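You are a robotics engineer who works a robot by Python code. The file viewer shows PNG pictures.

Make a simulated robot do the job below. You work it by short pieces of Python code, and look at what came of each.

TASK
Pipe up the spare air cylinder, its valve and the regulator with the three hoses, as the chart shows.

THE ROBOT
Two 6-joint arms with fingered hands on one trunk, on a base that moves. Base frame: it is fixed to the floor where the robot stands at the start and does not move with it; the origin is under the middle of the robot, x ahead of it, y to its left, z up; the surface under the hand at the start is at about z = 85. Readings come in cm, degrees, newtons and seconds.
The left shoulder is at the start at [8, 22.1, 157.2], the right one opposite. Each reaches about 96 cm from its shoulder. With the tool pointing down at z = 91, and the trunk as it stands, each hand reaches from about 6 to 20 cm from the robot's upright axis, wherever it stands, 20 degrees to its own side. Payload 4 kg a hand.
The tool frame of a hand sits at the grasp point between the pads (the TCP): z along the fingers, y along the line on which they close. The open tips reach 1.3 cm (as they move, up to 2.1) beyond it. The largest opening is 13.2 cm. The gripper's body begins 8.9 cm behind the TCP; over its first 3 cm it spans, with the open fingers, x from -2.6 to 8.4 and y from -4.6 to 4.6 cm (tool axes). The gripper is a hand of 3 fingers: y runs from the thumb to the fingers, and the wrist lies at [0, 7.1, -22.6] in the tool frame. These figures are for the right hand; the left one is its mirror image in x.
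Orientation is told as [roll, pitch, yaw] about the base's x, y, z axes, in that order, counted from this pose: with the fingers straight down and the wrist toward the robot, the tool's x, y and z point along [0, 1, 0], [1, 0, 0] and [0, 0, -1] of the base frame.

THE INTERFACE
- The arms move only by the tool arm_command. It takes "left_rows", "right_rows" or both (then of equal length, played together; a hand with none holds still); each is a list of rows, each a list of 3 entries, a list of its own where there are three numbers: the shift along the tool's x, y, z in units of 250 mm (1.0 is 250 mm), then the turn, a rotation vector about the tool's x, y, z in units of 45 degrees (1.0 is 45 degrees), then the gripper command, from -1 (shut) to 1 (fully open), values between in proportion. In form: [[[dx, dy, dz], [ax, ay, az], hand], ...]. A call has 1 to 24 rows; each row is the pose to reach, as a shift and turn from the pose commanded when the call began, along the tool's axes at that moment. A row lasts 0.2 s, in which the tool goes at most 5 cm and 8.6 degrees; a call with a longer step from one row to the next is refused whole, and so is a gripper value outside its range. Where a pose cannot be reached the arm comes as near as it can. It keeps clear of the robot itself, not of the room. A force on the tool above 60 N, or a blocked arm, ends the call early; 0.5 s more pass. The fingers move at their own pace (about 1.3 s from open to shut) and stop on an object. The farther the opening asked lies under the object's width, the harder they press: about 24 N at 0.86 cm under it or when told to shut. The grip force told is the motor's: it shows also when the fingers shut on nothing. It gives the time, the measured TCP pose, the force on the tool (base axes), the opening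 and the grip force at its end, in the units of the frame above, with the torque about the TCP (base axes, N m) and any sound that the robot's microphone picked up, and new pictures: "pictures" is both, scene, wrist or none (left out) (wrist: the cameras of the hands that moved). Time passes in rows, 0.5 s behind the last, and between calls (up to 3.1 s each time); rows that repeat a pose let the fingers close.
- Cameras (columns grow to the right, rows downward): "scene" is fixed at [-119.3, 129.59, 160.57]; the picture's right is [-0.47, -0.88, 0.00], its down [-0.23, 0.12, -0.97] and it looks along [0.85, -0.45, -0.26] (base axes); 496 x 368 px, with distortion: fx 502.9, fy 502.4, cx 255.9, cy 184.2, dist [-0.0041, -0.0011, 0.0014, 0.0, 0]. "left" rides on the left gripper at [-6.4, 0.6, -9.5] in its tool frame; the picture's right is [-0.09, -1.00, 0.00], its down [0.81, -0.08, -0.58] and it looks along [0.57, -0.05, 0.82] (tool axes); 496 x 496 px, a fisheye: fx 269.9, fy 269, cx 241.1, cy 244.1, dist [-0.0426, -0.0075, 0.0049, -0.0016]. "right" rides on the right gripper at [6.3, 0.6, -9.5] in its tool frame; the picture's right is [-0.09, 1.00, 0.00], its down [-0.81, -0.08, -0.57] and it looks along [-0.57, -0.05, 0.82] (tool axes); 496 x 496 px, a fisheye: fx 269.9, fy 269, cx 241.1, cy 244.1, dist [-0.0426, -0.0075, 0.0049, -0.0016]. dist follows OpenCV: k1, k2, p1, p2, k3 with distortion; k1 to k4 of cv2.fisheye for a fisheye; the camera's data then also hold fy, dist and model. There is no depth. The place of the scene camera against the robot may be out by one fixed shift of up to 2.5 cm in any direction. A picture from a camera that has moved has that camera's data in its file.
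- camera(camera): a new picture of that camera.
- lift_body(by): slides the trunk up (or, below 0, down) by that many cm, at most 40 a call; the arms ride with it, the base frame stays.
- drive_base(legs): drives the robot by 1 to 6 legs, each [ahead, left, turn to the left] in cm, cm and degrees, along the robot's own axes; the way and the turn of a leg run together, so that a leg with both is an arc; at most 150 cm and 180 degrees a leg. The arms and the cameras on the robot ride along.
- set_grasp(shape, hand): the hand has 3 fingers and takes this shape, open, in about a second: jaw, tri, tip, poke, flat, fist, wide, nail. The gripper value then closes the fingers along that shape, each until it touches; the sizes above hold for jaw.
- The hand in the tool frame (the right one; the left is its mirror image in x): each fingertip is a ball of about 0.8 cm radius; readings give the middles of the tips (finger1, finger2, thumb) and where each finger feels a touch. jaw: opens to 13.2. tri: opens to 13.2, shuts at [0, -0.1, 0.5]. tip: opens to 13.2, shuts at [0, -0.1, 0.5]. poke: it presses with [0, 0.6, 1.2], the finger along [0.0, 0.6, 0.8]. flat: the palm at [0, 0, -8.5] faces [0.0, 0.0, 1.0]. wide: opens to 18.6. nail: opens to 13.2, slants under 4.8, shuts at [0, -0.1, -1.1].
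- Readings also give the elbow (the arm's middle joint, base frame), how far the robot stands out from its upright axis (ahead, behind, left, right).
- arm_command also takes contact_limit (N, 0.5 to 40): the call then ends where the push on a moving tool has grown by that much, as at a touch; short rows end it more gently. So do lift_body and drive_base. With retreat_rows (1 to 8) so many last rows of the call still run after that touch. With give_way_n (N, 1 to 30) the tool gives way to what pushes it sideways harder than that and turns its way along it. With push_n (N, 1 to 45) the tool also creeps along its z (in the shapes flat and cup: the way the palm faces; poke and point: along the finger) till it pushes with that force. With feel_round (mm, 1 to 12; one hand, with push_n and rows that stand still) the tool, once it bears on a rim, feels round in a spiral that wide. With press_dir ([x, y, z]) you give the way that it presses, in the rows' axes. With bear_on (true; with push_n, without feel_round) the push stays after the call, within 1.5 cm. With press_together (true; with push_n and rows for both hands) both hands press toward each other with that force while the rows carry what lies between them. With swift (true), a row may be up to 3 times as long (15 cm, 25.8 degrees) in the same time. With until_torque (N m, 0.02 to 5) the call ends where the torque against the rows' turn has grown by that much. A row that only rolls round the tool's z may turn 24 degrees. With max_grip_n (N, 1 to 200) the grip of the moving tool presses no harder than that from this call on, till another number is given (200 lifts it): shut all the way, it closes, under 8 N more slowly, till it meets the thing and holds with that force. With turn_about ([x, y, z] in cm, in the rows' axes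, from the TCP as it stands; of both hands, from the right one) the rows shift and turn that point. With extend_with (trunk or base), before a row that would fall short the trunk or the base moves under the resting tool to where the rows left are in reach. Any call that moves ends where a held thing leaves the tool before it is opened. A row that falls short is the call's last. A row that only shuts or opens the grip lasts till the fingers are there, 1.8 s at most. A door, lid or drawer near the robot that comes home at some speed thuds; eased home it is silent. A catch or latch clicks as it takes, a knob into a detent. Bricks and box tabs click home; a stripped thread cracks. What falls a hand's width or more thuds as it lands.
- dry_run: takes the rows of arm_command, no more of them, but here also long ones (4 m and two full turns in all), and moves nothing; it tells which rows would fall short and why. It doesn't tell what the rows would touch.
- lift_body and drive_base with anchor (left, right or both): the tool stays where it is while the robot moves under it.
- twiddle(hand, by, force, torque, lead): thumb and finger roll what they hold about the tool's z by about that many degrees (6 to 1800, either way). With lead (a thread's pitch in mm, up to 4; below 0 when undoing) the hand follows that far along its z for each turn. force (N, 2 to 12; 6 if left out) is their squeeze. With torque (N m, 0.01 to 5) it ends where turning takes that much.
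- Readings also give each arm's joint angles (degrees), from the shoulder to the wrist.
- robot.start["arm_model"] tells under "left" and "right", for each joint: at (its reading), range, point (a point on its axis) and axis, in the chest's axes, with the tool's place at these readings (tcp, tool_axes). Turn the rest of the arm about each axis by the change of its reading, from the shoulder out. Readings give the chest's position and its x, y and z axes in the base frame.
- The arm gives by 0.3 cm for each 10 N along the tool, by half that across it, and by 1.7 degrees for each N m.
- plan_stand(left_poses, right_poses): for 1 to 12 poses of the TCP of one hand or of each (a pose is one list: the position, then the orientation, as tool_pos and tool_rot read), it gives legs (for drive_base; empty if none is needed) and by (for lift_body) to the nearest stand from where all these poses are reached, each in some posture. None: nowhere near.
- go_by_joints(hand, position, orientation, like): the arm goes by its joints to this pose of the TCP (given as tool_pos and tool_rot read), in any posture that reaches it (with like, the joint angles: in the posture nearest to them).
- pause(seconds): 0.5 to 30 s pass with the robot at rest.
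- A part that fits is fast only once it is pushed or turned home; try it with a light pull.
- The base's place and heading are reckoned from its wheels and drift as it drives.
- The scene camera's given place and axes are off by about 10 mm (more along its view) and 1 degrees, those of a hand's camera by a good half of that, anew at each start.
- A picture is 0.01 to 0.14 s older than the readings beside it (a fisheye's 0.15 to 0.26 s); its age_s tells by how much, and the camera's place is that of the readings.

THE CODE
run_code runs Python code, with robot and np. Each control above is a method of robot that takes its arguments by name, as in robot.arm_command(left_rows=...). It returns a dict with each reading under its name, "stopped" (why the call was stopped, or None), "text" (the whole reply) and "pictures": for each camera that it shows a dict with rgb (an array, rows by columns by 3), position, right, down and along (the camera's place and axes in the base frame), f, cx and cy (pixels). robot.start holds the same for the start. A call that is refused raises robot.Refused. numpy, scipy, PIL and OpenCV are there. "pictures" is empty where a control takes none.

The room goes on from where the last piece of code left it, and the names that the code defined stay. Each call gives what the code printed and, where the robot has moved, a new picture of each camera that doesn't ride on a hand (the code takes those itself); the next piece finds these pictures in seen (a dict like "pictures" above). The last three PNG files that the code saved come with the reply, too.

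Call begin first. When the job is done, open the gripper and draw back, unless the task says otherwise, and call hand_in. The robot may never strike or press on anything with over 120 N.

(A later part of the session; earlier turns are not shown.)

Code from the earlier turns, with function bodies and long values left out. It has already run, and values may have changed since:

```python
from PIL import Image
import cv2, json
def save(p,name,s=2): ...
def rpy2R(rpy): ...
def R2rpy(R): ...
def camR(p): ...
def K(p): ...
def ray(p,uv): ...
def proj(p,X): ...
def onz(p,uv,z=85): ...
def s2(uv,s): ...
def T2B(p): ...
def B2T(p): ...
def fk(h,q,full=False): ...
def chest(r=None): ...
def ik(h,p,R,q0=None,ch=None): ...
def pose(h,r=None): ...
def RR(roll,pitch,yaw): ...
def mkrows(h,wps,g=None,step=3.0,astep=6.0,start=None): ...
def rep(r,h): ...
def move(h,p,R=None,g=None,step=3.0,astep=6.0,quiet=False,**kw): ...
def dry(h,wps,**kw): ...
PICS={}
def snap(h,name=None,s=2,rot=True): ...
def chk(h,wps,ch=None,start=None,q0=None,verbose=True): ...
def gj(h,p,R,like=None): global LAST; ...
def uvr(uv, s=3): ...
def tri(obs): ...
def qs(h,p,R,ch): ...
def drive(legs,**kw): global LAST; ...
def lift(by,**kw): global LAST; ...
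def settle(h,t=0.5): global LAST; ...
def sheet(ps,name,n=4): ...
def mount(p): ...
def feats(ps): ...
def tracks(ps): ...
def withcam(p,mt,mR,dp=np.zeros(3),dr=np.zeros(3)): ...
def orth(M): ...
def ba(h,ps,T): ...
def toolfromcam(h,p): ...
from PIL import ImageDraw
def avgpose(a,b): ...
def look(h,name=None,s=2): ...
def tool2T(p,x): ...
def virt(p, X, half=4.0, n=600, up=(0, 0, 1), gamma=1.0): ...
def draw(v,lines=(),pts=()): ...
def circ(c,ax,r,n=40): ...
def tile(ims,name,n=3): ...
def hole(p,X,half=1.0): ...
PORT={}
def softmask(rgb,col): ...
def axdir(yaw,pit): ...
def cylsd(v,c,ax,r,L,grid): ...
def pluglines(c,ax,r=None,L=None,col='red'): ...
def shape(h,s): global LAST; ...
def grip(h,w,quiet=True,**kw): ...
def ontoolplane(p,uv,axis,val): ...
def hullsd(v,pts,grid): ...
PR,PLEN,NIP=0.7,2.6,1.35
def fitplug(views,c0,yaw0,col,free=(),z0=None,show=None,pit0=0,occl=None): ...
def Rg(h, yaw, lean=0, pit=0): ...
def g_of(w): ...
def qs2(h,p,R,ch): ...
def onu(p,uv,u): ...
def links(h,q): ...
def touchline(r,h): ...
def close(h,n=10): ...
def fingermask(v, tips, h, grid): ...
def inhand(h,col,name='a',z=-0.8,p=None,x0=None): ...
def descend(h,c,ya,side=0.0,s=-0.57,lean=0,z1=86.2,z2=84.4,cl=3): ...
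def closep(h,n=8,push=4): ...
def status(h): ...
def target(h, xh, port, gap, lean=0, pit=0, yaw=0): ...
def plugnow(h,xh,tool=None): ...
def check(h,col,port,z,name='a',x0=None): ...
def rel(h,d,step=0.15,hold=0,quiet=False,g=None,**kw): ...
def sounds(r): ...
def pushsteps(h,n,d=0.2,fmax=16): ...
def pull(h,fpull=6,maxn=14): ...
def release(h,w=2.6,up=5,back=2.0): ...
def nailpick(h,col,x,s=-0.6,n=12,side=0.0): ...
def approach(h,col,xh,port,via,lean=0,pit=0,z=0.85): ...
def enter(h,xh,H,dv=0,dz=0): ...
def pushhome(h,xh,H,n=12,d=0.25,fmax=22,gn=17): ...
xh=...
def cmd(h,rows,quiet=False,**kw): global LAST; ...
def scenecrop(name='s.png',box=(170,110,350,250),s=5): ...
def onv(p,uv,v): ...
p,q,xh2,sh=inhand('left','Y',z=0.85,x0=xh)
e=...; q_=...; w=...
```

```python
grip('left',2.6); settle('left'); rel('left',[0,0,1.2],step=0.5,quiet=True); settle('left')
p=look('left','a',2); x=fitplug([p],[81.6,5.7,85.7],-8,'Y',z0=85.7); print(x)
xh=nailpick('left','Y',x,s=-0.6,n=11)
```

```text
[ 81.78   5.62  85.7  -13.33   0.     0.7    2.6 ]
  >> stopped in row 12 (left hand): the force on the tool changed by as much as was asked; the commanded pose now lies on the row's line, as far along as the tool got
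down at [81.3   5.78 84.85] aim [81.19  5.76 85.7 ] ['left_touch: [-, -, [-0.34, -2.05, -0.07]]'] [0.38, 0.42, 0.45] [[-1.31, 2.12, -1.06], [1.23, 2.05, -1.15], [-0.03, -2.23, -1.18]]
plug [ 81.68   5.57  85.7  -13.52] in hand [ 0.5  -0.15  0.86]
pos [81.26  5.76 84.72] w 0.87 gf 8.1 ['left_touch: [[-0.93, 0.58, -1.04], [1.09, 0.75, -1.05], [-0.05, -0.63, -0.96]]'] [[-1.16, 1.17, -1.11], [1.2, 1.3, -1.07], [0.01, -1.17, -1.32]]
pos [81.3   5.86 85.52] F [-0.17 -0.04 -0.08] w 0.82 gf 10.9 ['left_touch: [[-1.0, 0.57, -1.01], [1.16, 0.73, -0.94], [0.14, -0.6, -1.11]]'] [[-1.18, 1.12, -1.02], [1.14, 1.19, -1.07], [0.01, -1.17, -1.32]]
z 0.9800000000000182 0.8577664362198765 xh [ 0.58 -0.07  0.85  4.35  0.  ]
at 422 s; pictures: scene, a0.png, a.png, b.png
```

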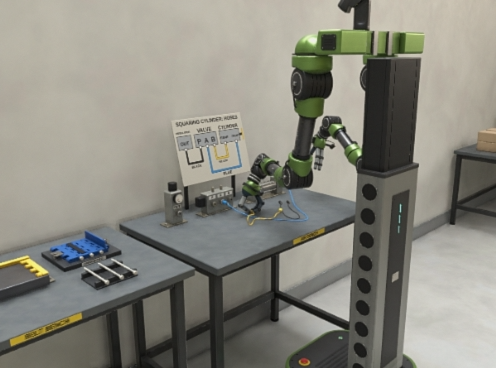

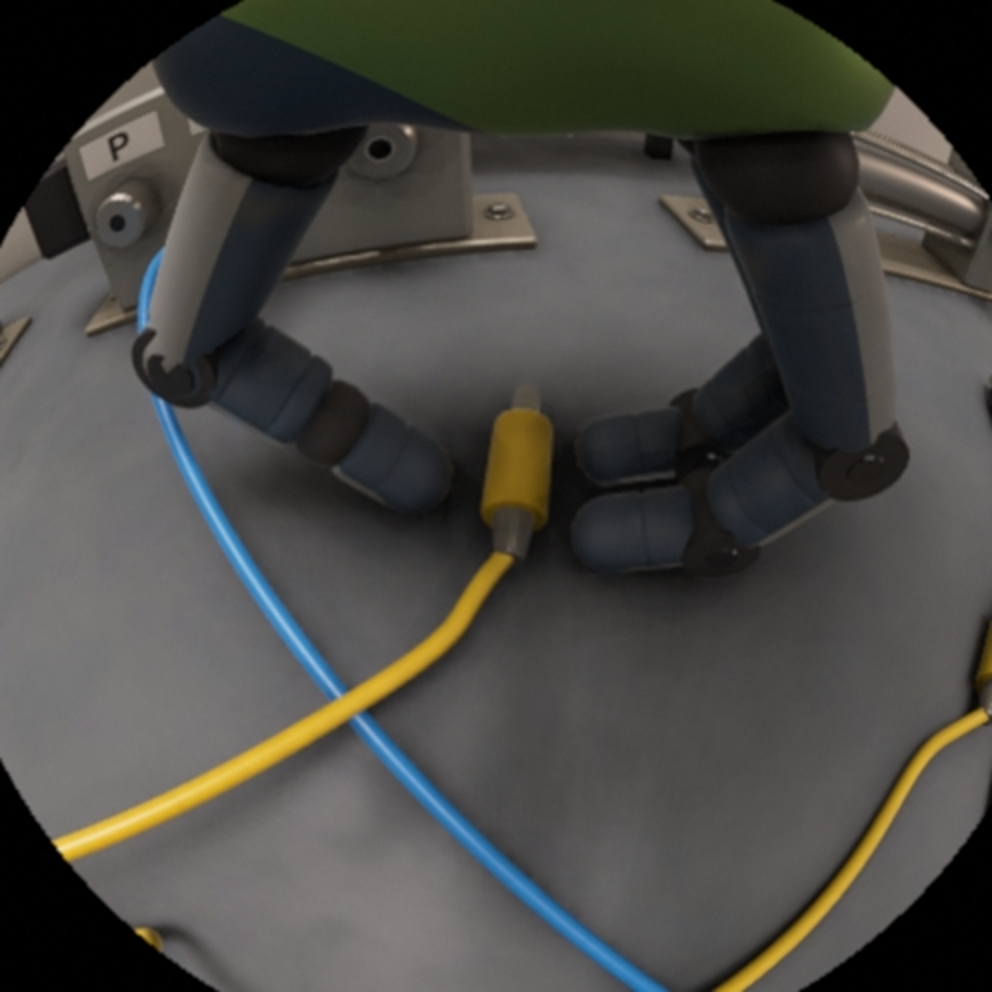

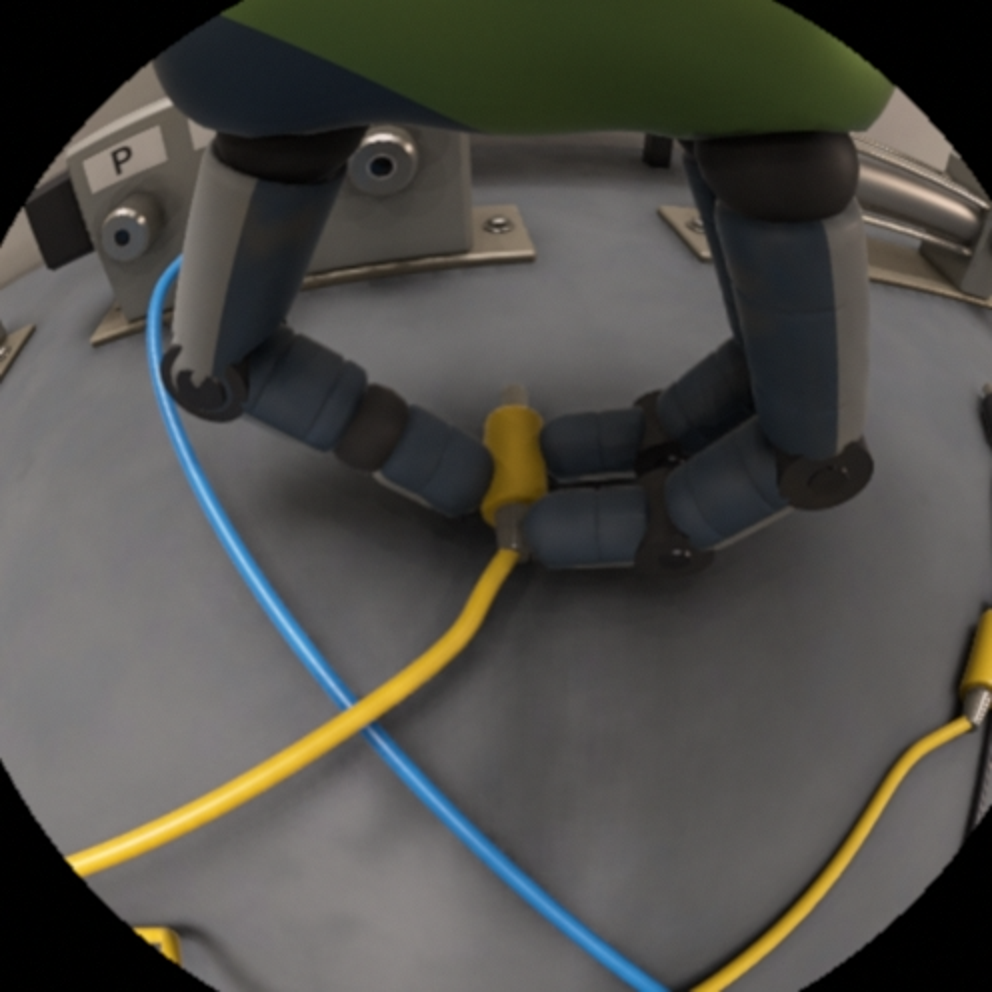

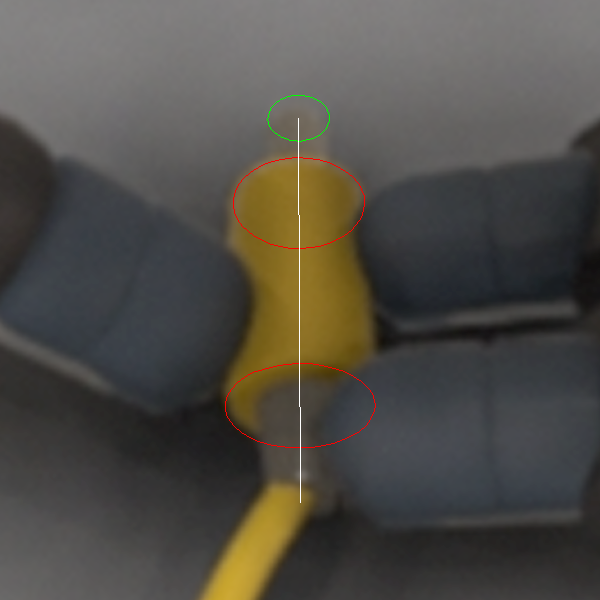

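```python
def align(h,col,xh,H,z=0.87,gap=0.9,tol=0.07,n=4):
    for i in range(n):
        p=PICS['a']; c,ax=plugnow(h,xh,p['tool']); tip=c+ax*(PLEN/2+NIP); d=H-tip
        if abs(d[1])<tol and abs(d[2])<tol and d[0]<gap+0.3: break
        rel(h,[max(0,d[0]-gap),d[1],d[2]],step=0.3,hold=2,quiet=True); settle(h)
        xh,H=check(h,col,H,z,x0=xh)
    return xh,H,d
xh[3]=3.5
xh,H=approach('left','Y',xh,PORT['B']+[0,-.05,.03],[([82,7.5,90],Rg('left',-6,2))],lean=3,z=0.87)
xh,H,d=align('left','Y',xh,H)
```

```text
-> [81.3   5.86 88.52] q [ -24.   10.    0.   87.  -40. -102.  -87.] err 0.00 worst 0.00 maxjump 4
 -> [82.   7.5 90. ] q [ -22.   12.    0.   87.  -42. -107.  -84.] err 0.00 worst 0.00 maxjump 5
 -> [84.36  8.79 89.68] q [ -20.   16.    0.   81.  -43. -106.  -83.] err 0.00 worst 0.00 maxjump 6
 -> [86.86  8.79 89.68] q [ -19.   20.    0.   75.  -43. -104.  -82.] err 0.00 worst 0.00 maxjump 6
 -> [90.16  8.79 89.68] q [ -18.   25.    0.   67.  -42. -101.  -81.] err 0.00 worst 0.00 maxjump 8
pos [86.79  8.89 89.66] F [-0.02  0.18  0.09] w 0.82 gf 10.9 ['left_touch: [[-1.1, 0.58, -0.98], [1.04, 0.55, -0.99], [0.1, -0.62, -1.15]]'] [[-1.18, 1.12, -1.02], [1.14, 1.19, -1.07], [0.01, -1.17, -1.32]]
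inhand [ 0.6  -0.1   0.85  6.25  0.  ] tip [89.99  8.8  90.51] axis [ 2.71 -0.07] hole [91.59  8.49 90.52] hole-tip [ 1.6  -0.31  0.01]
inhand [ 0.61 -0.09  0.85  5.84  0.  ] tip [90.65  8.46 90.61] axis [ 2.33 -0.12] hole [91.59  8.52 90.56] hole-tip [ 0.93  0.06 -0.06]
at 429 s; pictures: scene, a.png, b.png
```

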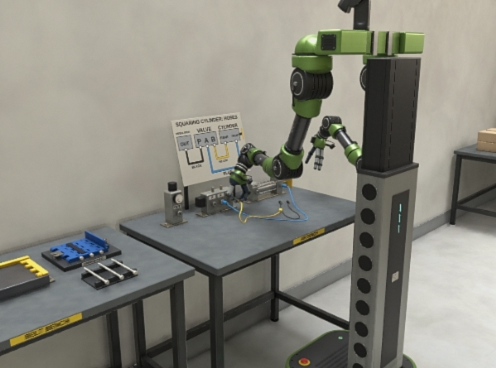

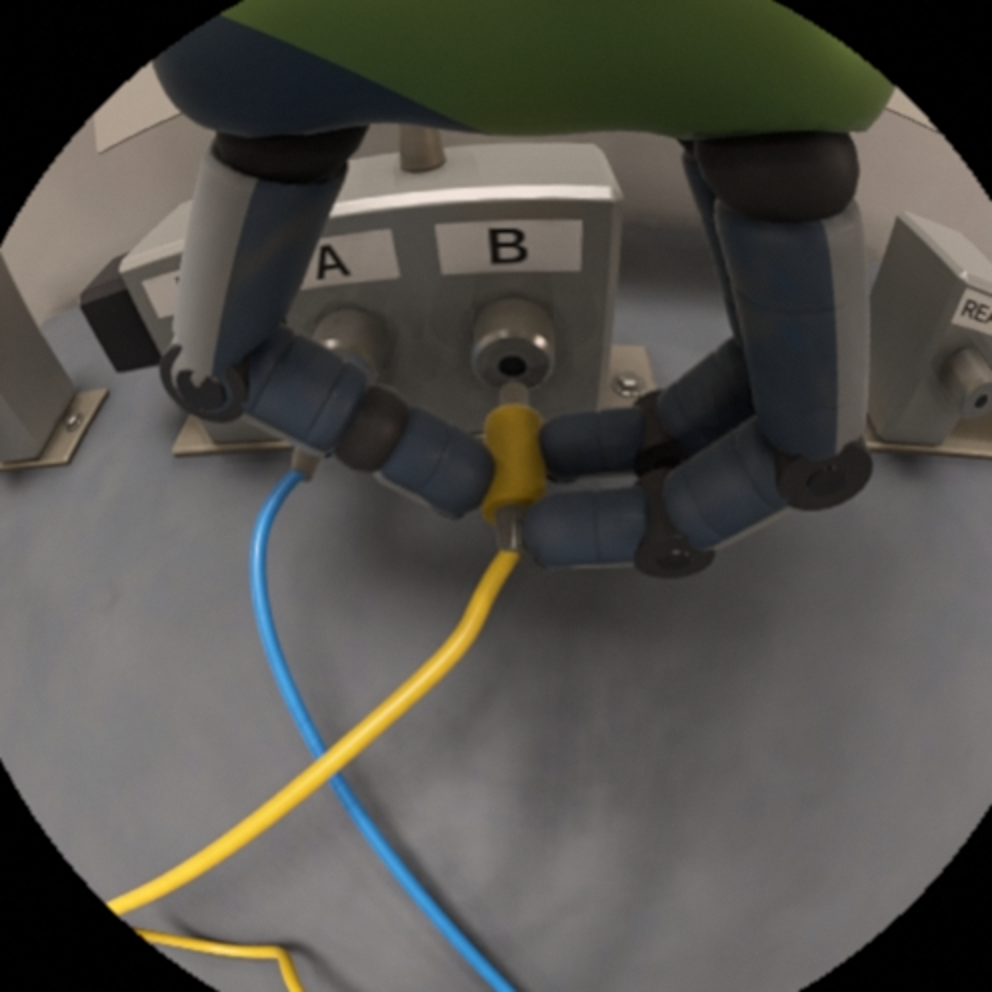

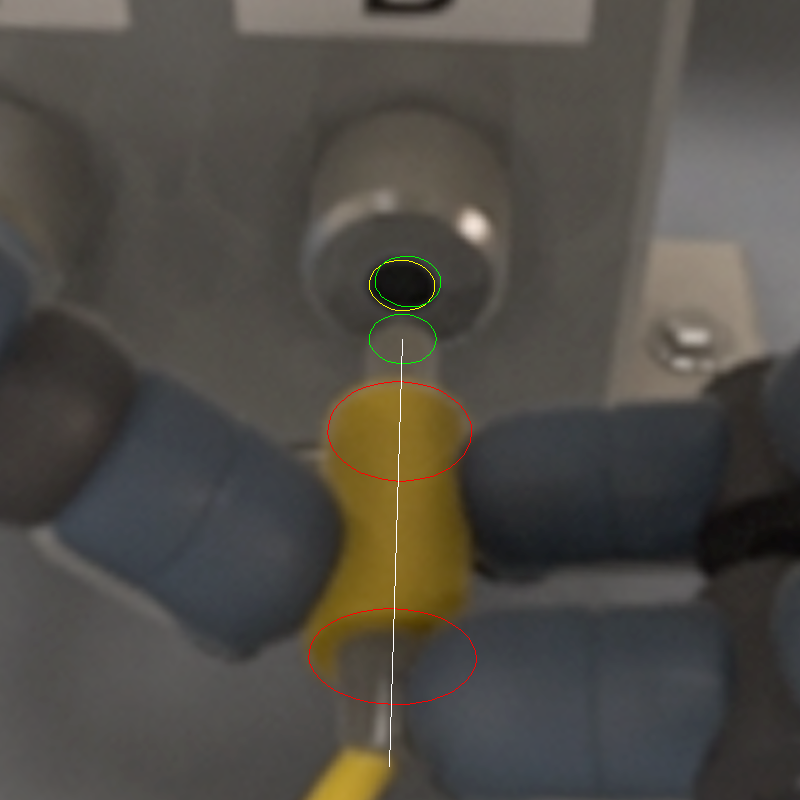

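```python
dd=enter('left',xh,H,0.05,-0.04)
if dd>0.35: pushhome('left',xh,H)
def seatpic(h,H,name='b.png',an='a'):
    p=look(h,an,2); c=H-[1.3,0,0]; draw(virt(p,c,3.5,700,gamma=.8),pluglines(c,np.array([1.,0,0]))).save(name); return p
seatpic('left',H);
```

```text
>> stopped in row 11 (left hand): the force on the tool changed by as much as was asked; the commanded pose now lies on the row's line, as far along as the tool got
pos [88.9   8.6  89.66] F [ 0.17  0.39 -0.65] w 0.77 gf 11.7 ['left_touch: [[-1.18, 0.64, -0.88], [1.13, 0.61, -1.0], [0.04, -0.69, -1.15]]'] [[-1.18, 1.12, -1.02], [1.14, 1.19, -1.07], [0.01, -1.17, -1.32]]
depth [ 0.57  0.02 -0.06]
0 depth [ 0.62  0.   -0.08] F [-4.58  0.49 -0.26] gf 11.5 [] ['left_touch: [[-1.01, 0.65, -0.87], [1.13, 0.58, -1.0], [0.15, -0.64, -1.1]]']
1 depth [ 0.86  0.03 -0.13] F [-5.79 -0.11 -0.4 ] gf 17.7 [] ['left_touch: [[-1.02, 0.6, -0.91], [1.01, 0.63, -1.01], [0.2, -0.63, -1.07]]']
2 depth [ 0.96 -0.08 -0.16] F [-8.33  0.48 -0.16] gf 17.1 [] ['left_touch: [[-0.93, 0.64, -0.82], [1.14, 0.76, -1.0], [0.09, -0.58, -1.11]]']
3 depth [ 1.07 -0.01 -0.2 ] F [-12.19   0.17  -0.19] gf 17.1 [] ['left_touch: [[-0.89, 0.56, -0.7], [1.06, 0.74, -1.02], [0.1, -0.6, -1.08]]']
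  >> heard: snap
4 depth [ 1.64  0.01 -0.13] F [-10.44   0.31  -0.42] gf 17.0 [] ['left_touch: [[-0.95, 0.61, -0.82], [1.12, 0.68, -1.02], [0.12, -0.74, -1.03]]']
5 depth [ 1.68  0.04 -0.14] F [-14.05  -0.37   0.49] gf 17.3 [] ['left_touch: [[-0.83, 0.62, -0.68], [1.11, 0.72, -0.98], [0.12, -0.6, -1.14]]']
6 depth [ 1.54 -0.01 -0.19] F [-19.43   0.7    2.55] gf 17.5 [] ['left_touch: [[-0.8, 0.58, -0.78], [1.14, 0.73, -0.97], [0.14, -0.58, -1.07]]']
7 depth [ 1.57 -0.01 -0.18] F [-23.17   0.3    1.58] gf 17.4 [] ['left_touch: [[-0.82, 0.76, -0.73], [1.13, 0.69, -0.98], [0.11, -0.65, -1.11]]']
at 443 s; pictures: scene, a.png, b.png
```

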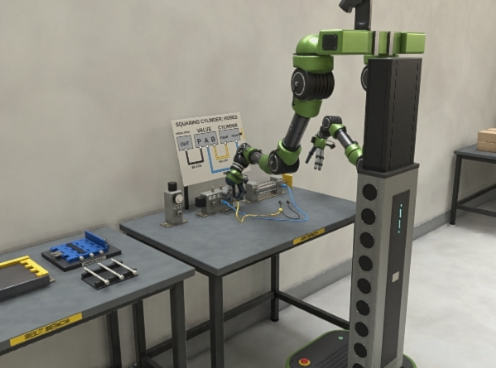

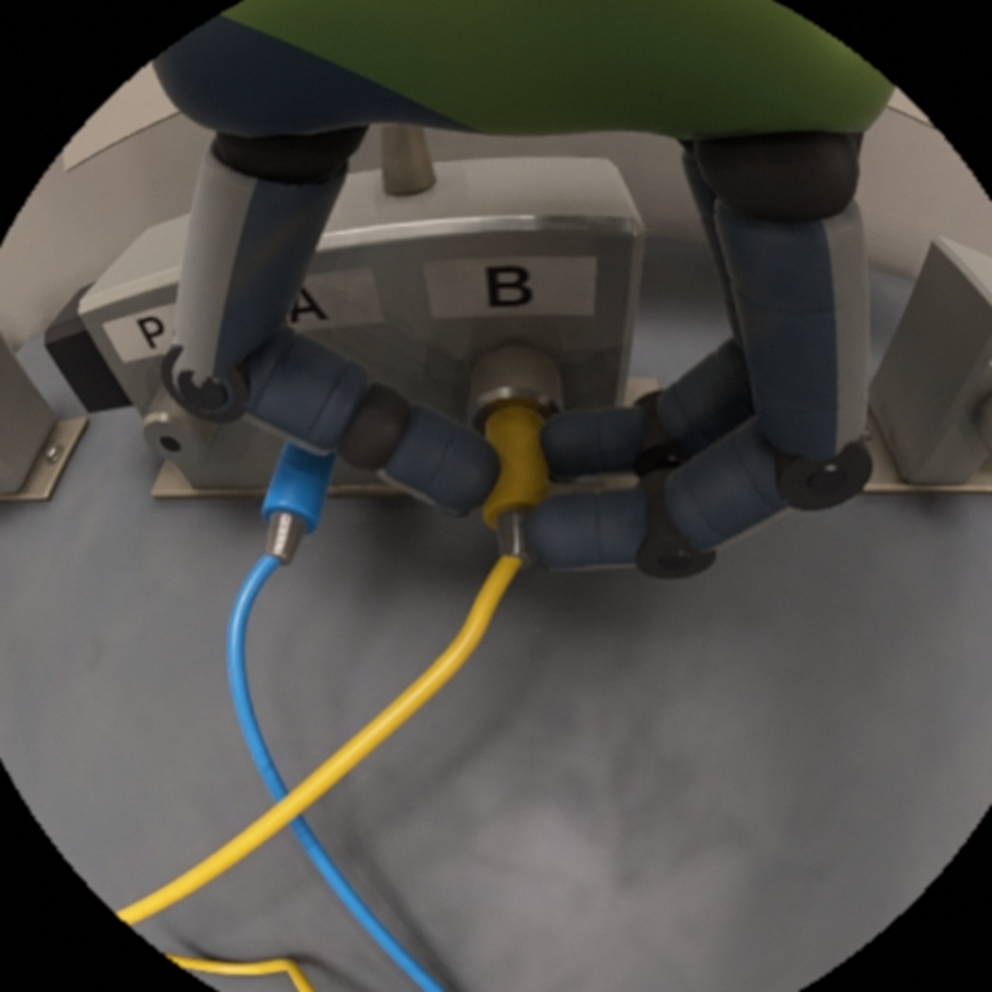

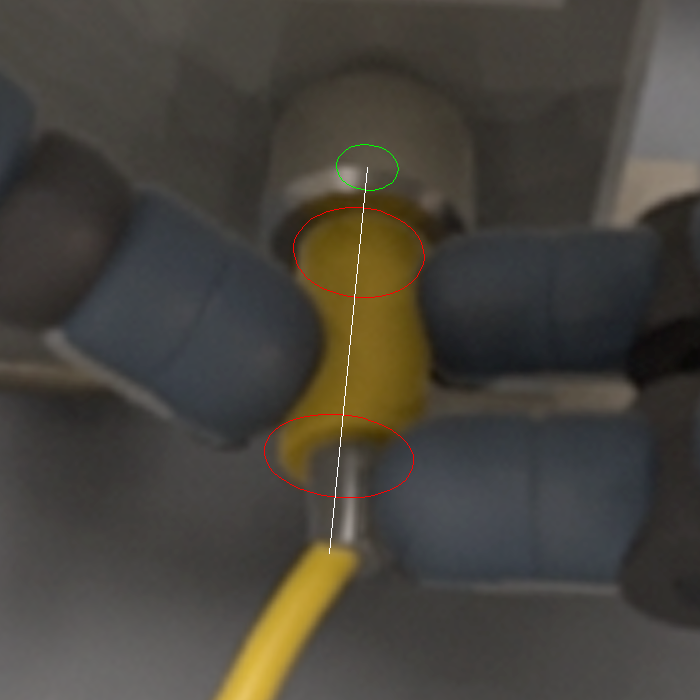

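```python
def sounds(r): return [l for l in r['text'].split('\n') if l.startswith('heard')]
def finish(h,H,w=2.4):
    u0=pose(h)[0][0]; pull(h,fpull=6); print('moved',u0-pose(h)[0][0])
    if u0-pose(h)[0][0]>0.6: return False
    release(h,w=w); return True
if finish('left',H):
    HB=H.copy(); grip('left',4.6)
    w=[([82,6,96],Rg('left',-25,0,5)),([72,2,97],Rg('left',-45,0,3))]
    q_,e=chk('left',w)
    if e<0.1:
        move('left',*w[0],quiet=True); settle('left'); seatpic('left',H,an='o')
        move('left',*w[1],quiet=True); settle('left'); p=look('left','a',2)
```

```text
0 [89.87  8.6  89.56] F [-13.56  -0.37   2.38] []
1 [89.78  8.56 89.58] F [-0.52  1.27 -0.49] []
2 [89.75  8.54 89.62] F [ 3.77  2.   -1.01] []
3 [89.59  8.48 89.9 ] F [ 5.11  1.46 -0.66] []
4 [89.64  8.47 89.75] F [7.16 0.93 1.2 ] []
moved 0.24745338597534783
pos [89.64  8.51 89.65] F [-0.08  0.2  -0.02] w 2.41 gf 0.1 [] [[-1.29, 2.01, -1.06], [1.26, 2.1, -1.08], [-0.03, -2.05, -1.24]]
 -> [82.  6. 96.] q [ -23.    7.    0.  103.  -40. -100. -102.] err 0.00 worst 0.00 maxjump 7
 -> [72.  2. 97.] q [ -34.   -5.    0.  119.  -39. -100. -111.] err 0.00 worst 0.00 maxjump 7
at 459 s; pictures: scene, o.png, b.png, a.png
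```

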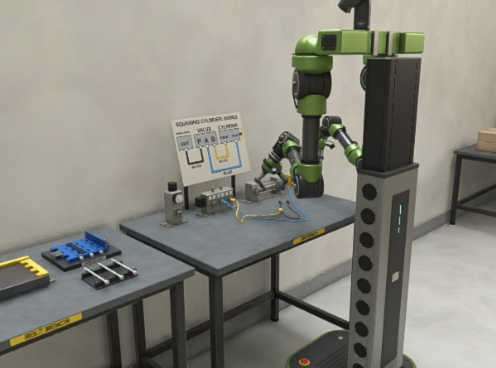

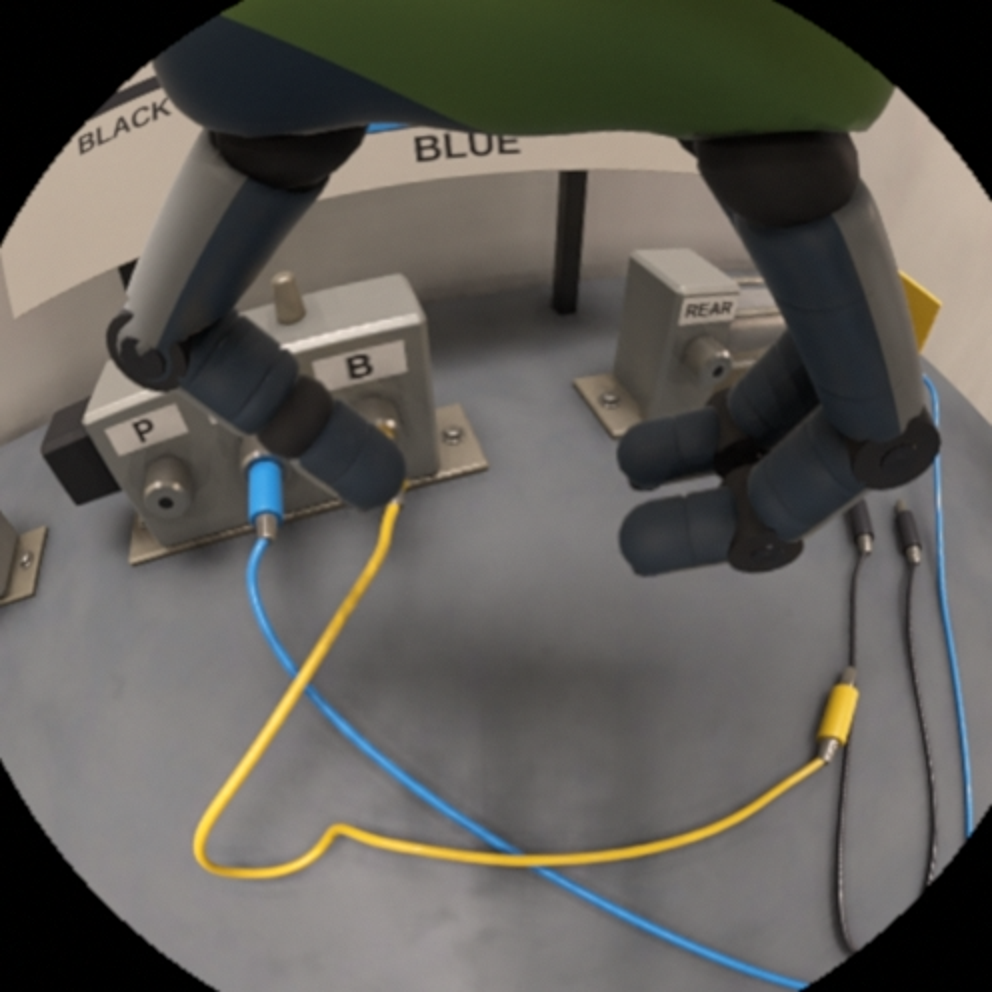

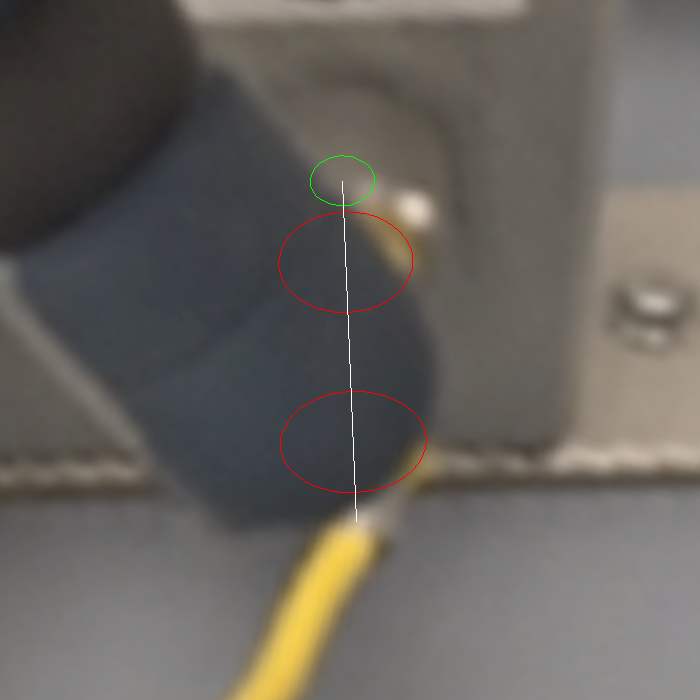

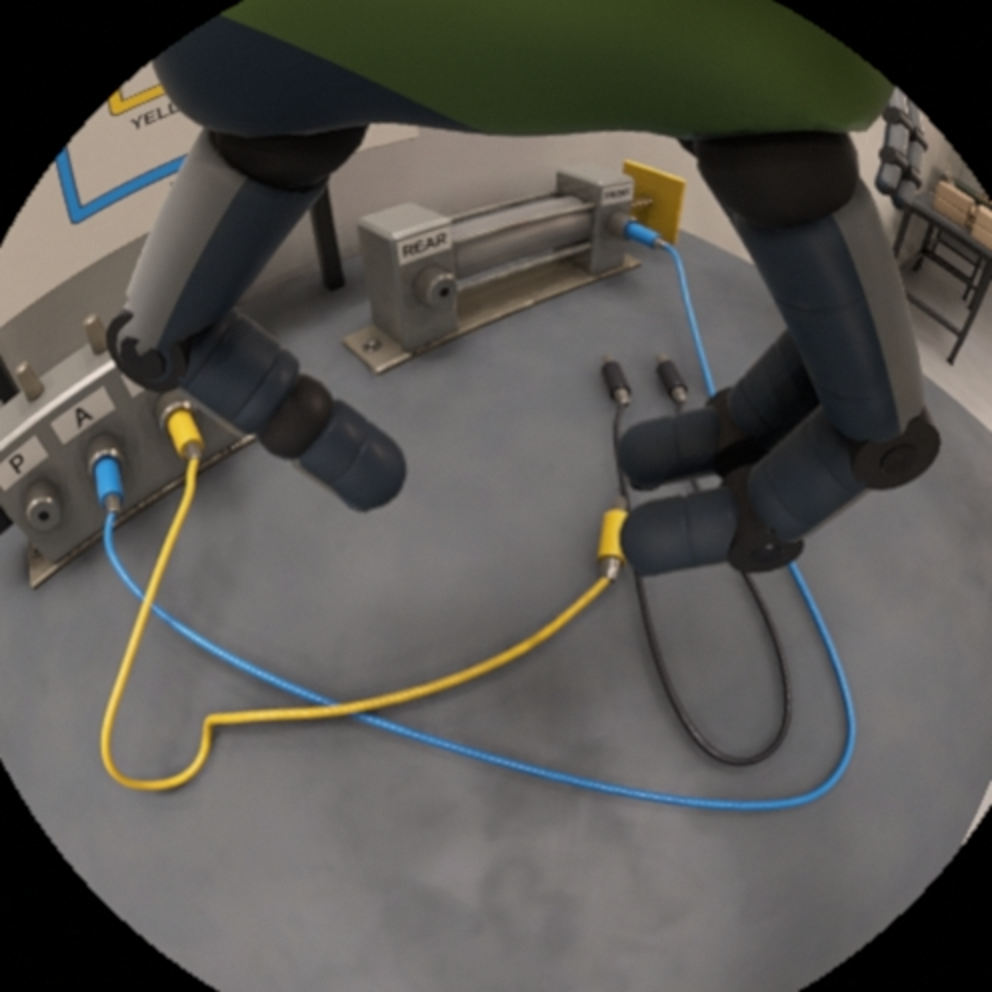

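```python
c=onz(p,uvr((614,535),2),85.7); print(c)
w=[([c[0]-1.5,c[1]+2,92],Rg('left',-55))]
q_,e=chk('left',w); print(links('left',q_))
if e<0.1:
    move('left',*w[0],quiet=True); settle('left'); p=look('left','a',2)
    sh=[]; x=fitplug([p],c,-55,'Y',z0=85.7,show=sh); print(x)
def topview(p,cu,cv,half=10,n=800,z=85.25):
    jj,ii=np.meshgrid(np.arange(n),np.arange(n)); s=2*half/n
    X=np.stack([cu-(ii-n/2)*s,cv-(jj-n/2)*s,np.full(ii.shape,z)],-1).reshape(-1,3)
    uv=proj(p,X).reshape(n,n,2).astype(np.float32)
    im=Image.fromarray(cv2.remap(np.asarray(p['rgb']).astype(np.uint8),uv[...,0],uv[...,1],cv2.INTER_CUBIC)); d=ImageDraw.Draw(im)
    st=2 if half<=12 else 5
    for u in range(int(cu-half)//st*st,int(cu+half)+1,st): y=n/2-(u-cu)/s; d.line([0,y,8,y],fill='white'); d.text((10,y-5),str(u),fill='white')
    for v in range(int(cv-half)//st*st,int(cv+half)+1,st): x_=n/2-(v-cv)/s; d.line([x_,0,x_,8],fill='white'); d.text((x_-6,10),str(v),fill='white')
    return im
topview(p,72,-5).save('b.png')
```

```text
[74.37 -6.55 85.7 ]
 -> [72.87 -4.55 92.  ] q [ -41.    1.    0.  104.  -39.  -93. -110.] err 0.00 worst 0.00 maxjump 7
[[ 38.4   16.55 146.91]
 [ 41.56  13.9  109.45]
 [ 50.24   6.26 108.59]
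 [ 67.09  -8.62 114.56]
 [ 70.77  -6.03 109.2 ]
 [ 72.88  -4.55  92.  ]]
[ 74.14  -6.41  85.7  -52.9    0.     0.7    2.6 ]
at 460 s; pictures: scene, a.png, b.png
```

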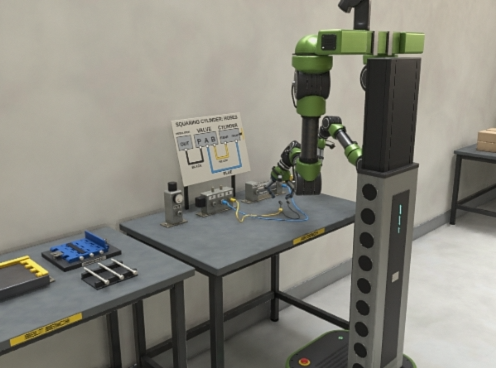

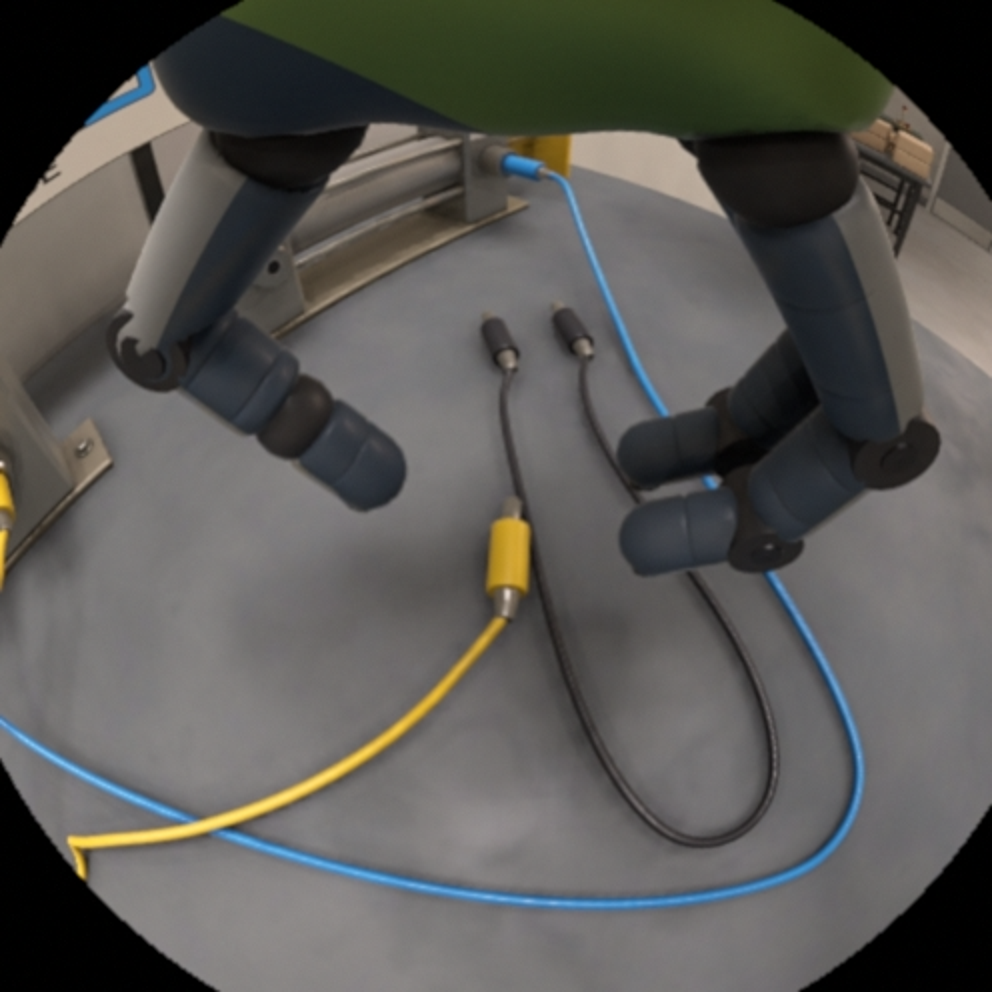

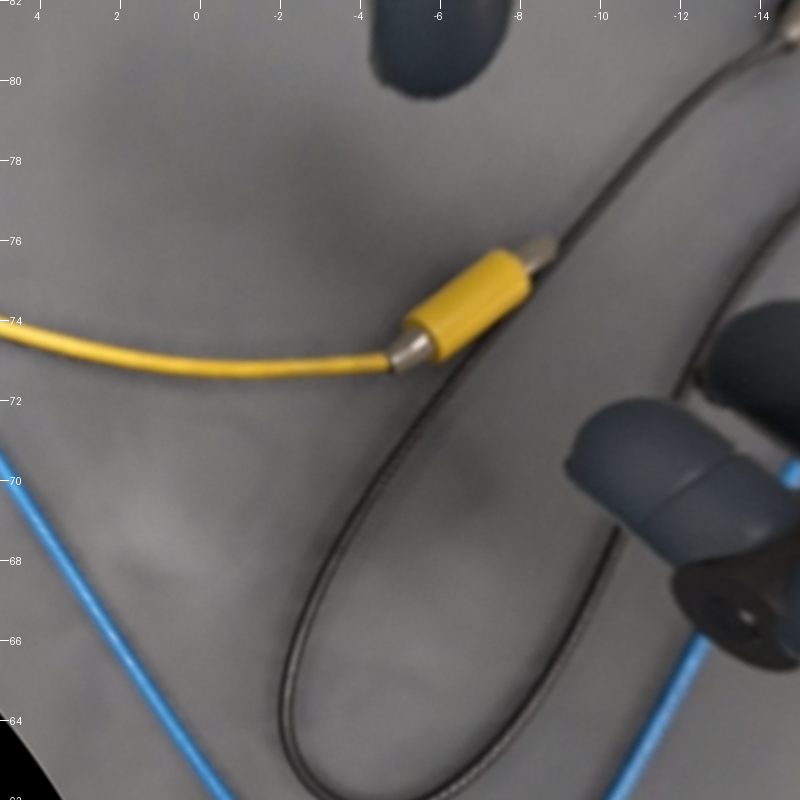

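```python
ya=x[3]; lf=axdir(ya+90,0); ax=axdir(ya,0)
grip('left',3.2)
tp=x[:3]-0.1*ax
w=[([tp[0],tp[1],87.5],Rg('left',ya)),([tp[0],tp[1],85.45],None),(np.r_[(tp+4.3*lf)[:2],85.45],None)]
q_,e=chk('left',w)
if e<0.1:
    move('left',*w[0],step=1.5,quiet=True); move('left',w[1][0],step=0.3,contact_limit=3,quiet=True)
    rel('left',4.3*lf,step=0.25,contact_limit=4,quiet=True); settle('left'); status('left')
    p=look('left','a',2); sh=[]; x=fitplug([p],x[:3]+3.2*lf,ya,'Y',z0=85.7,show=sh); print(x); tile(sh,'b.png')
```

```text
-> [74.08 -6.33 87.5 ] q [ -42.    3.    0.   93.  -39.  -89. -103.] err 0.00 worst 0.00 maxjump 12
 -> [74.08 -6.33 85.45] q [ -42.    4.    0.   90.  -39.  -86. -100.] err 0.00 worst 0.00 maxjump 12
 -> [77.51 -3.74 85.45] q [ -36.    5.    0.   88.  -38.  -82. -105.] err 0.00 worst 0.00 maxjump 12
pos [77.49 -3.86 85.41] F [ 0.25 -0.13  0.16] w 3.18 gf 0.1 [] [[-1.24, 2.39, -1.05], [1.25, 2.4, -1.1], [-0.02, -2.47, -1.17]]
[ 76.76  -4.83  85.7  -51.51   0.     0.7    2.6 ]
at 470 s; pictures: scene, a.png, b.png
```

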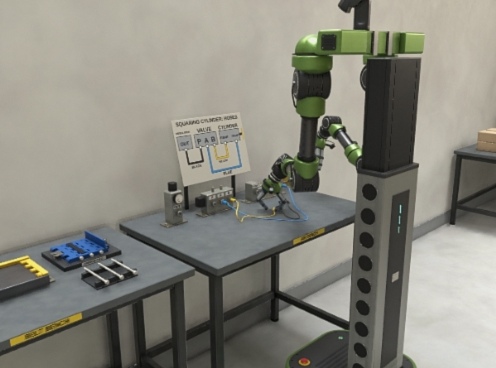

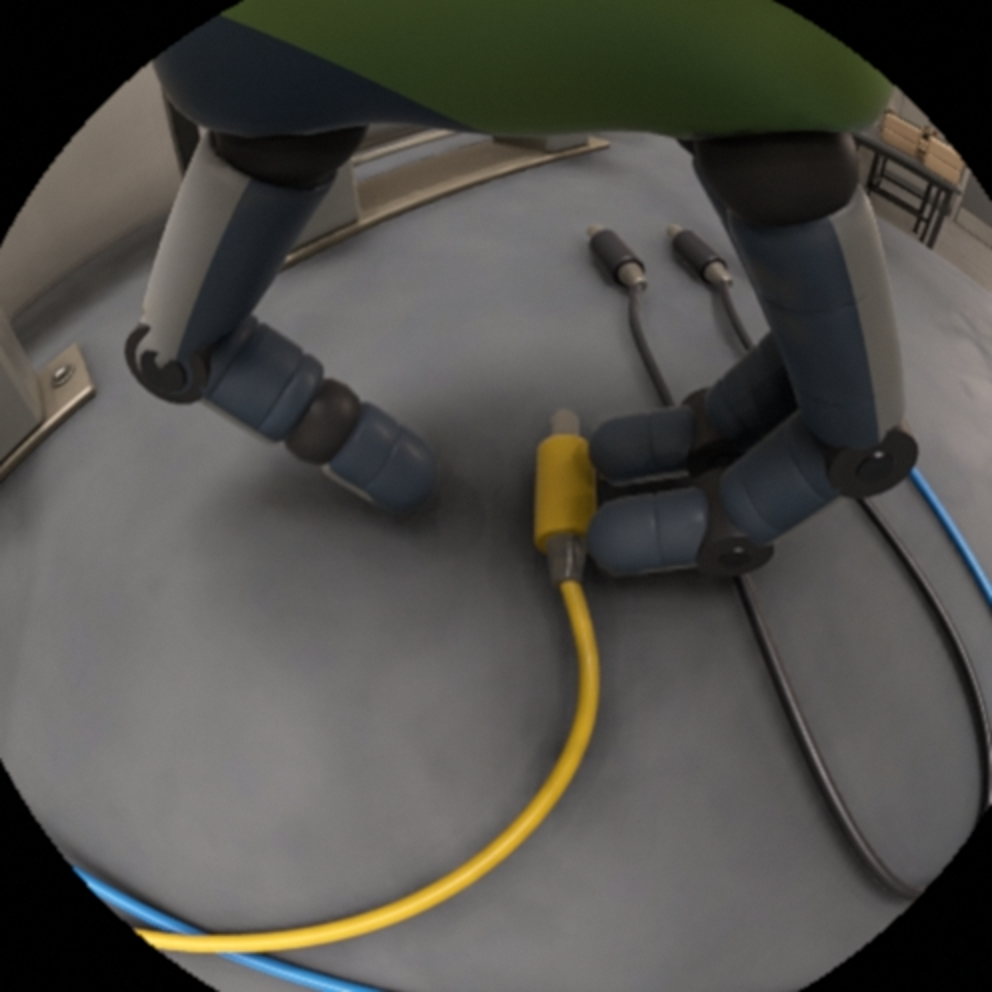

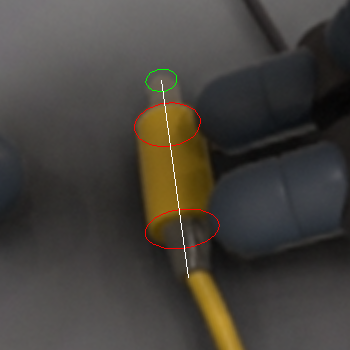

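```python
descend('left',x,x[3],s=-0.6,side=0.55,z1=85.4,cl=3.5)
p=look('left','a0',2); sh=[]
x2=fitplug([p],x[:3],x[3],'Y',z0=85.7,show=sh); loc=(Rg('left',0)@p['tool'][1].T)@(x2[:3]-p['tool'][0]); print('plug',x2[:4],'in hand',loc)
```

```text
>> stopped in row 8 (left hand): the force on the tool changed by as much as was asked; the commanded pose now lies on the row's line, as far along as the tool got
down at [76.82 -3.99 84.84] aim [76.82 -4.02 85.7 ] ['left_touch: [-, -, [0.17, -2.39, -0.09]]'] [0.08, -0.4, 2.03] [[-1.24, 2.39, -1.05], [1.25, 2.4, -1.1], [-0.02, -2.47, -1.17]]
plug [ 76.5   -5.05  85.7  -40.13] in hand [ 0.69 -0.93  0.85]
at 473 s; pictures: scene, a0.png
```

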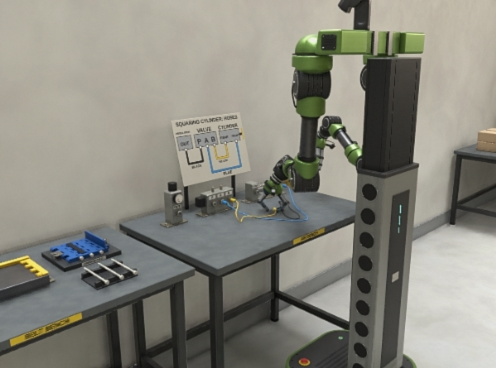

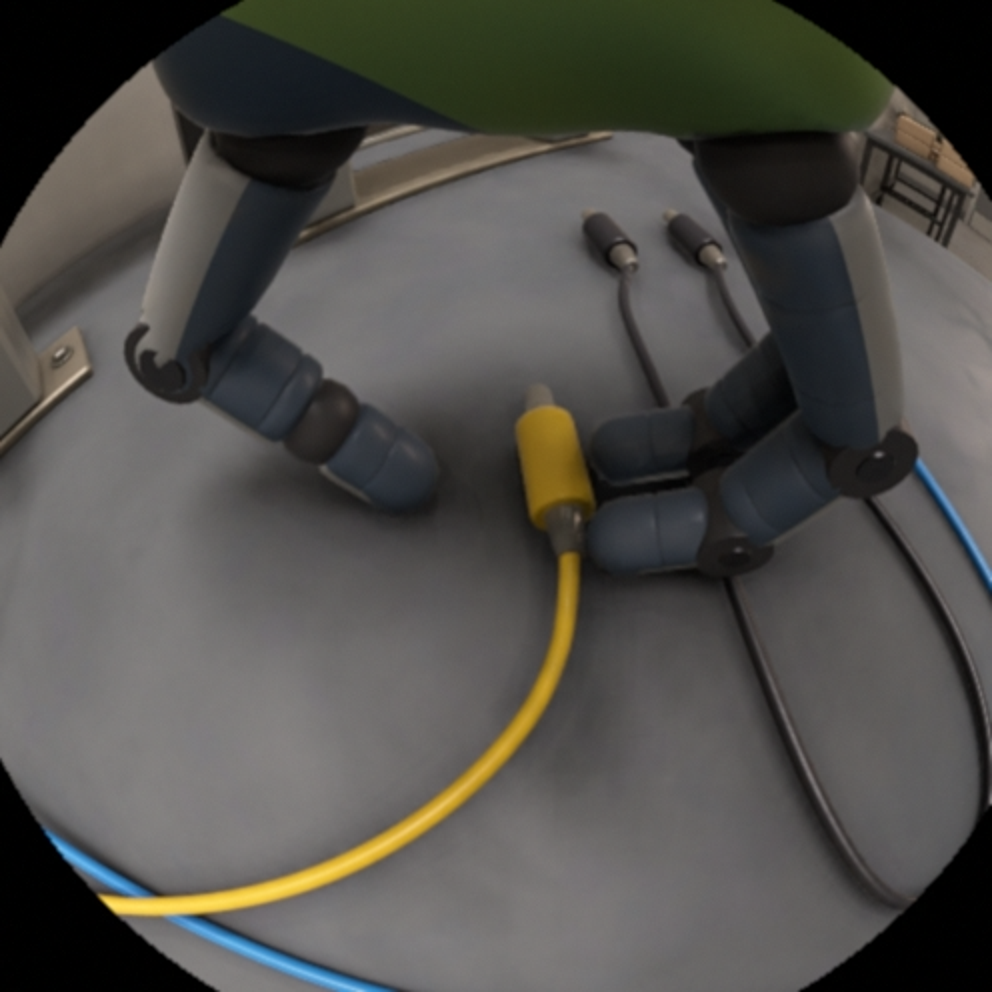

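```python
closep('left',8)
rel('left',[0,0,0.9],step=0.3,quiet=True)
grip('left',None,max_grip_n=11); settle('left',2); status('left')
p,q,xh,sh2=inhand('left','Y',z=0.85); print(xh); tile(sh2,'b.png')
```

```text
pos [76.85 -3.97 84.73] w 0.91 gf 8.3 ['left_touch: [[-1.13, 0.63, -1.04], [1.04, 0.54, -1.13], [0.18, -0.69, -0.96]]'] [[-1.17, 1.23, -1.11], [1.21, 1.15, -1.09], [-0.08, -1.21, -1.33]]
pos [76.79 -3.99 85.43] F [-0.16 -0.03  0.08] w 0.84 gf 10.8 ['left_touch: [[-1.12, 0.58, -1.01], [1.15, 0.58, -1.03], [0.12, -0.66, -1.11]]'] [[-1.17, 1.23, -1.11], [1.21, 1.15, -1.09], [-0.04, -1.23, -1.3]]
[ 0.72 -0.03  0.85  4.59  0.  ]
at 480 s; pictures: scene, a.png, b.png
```

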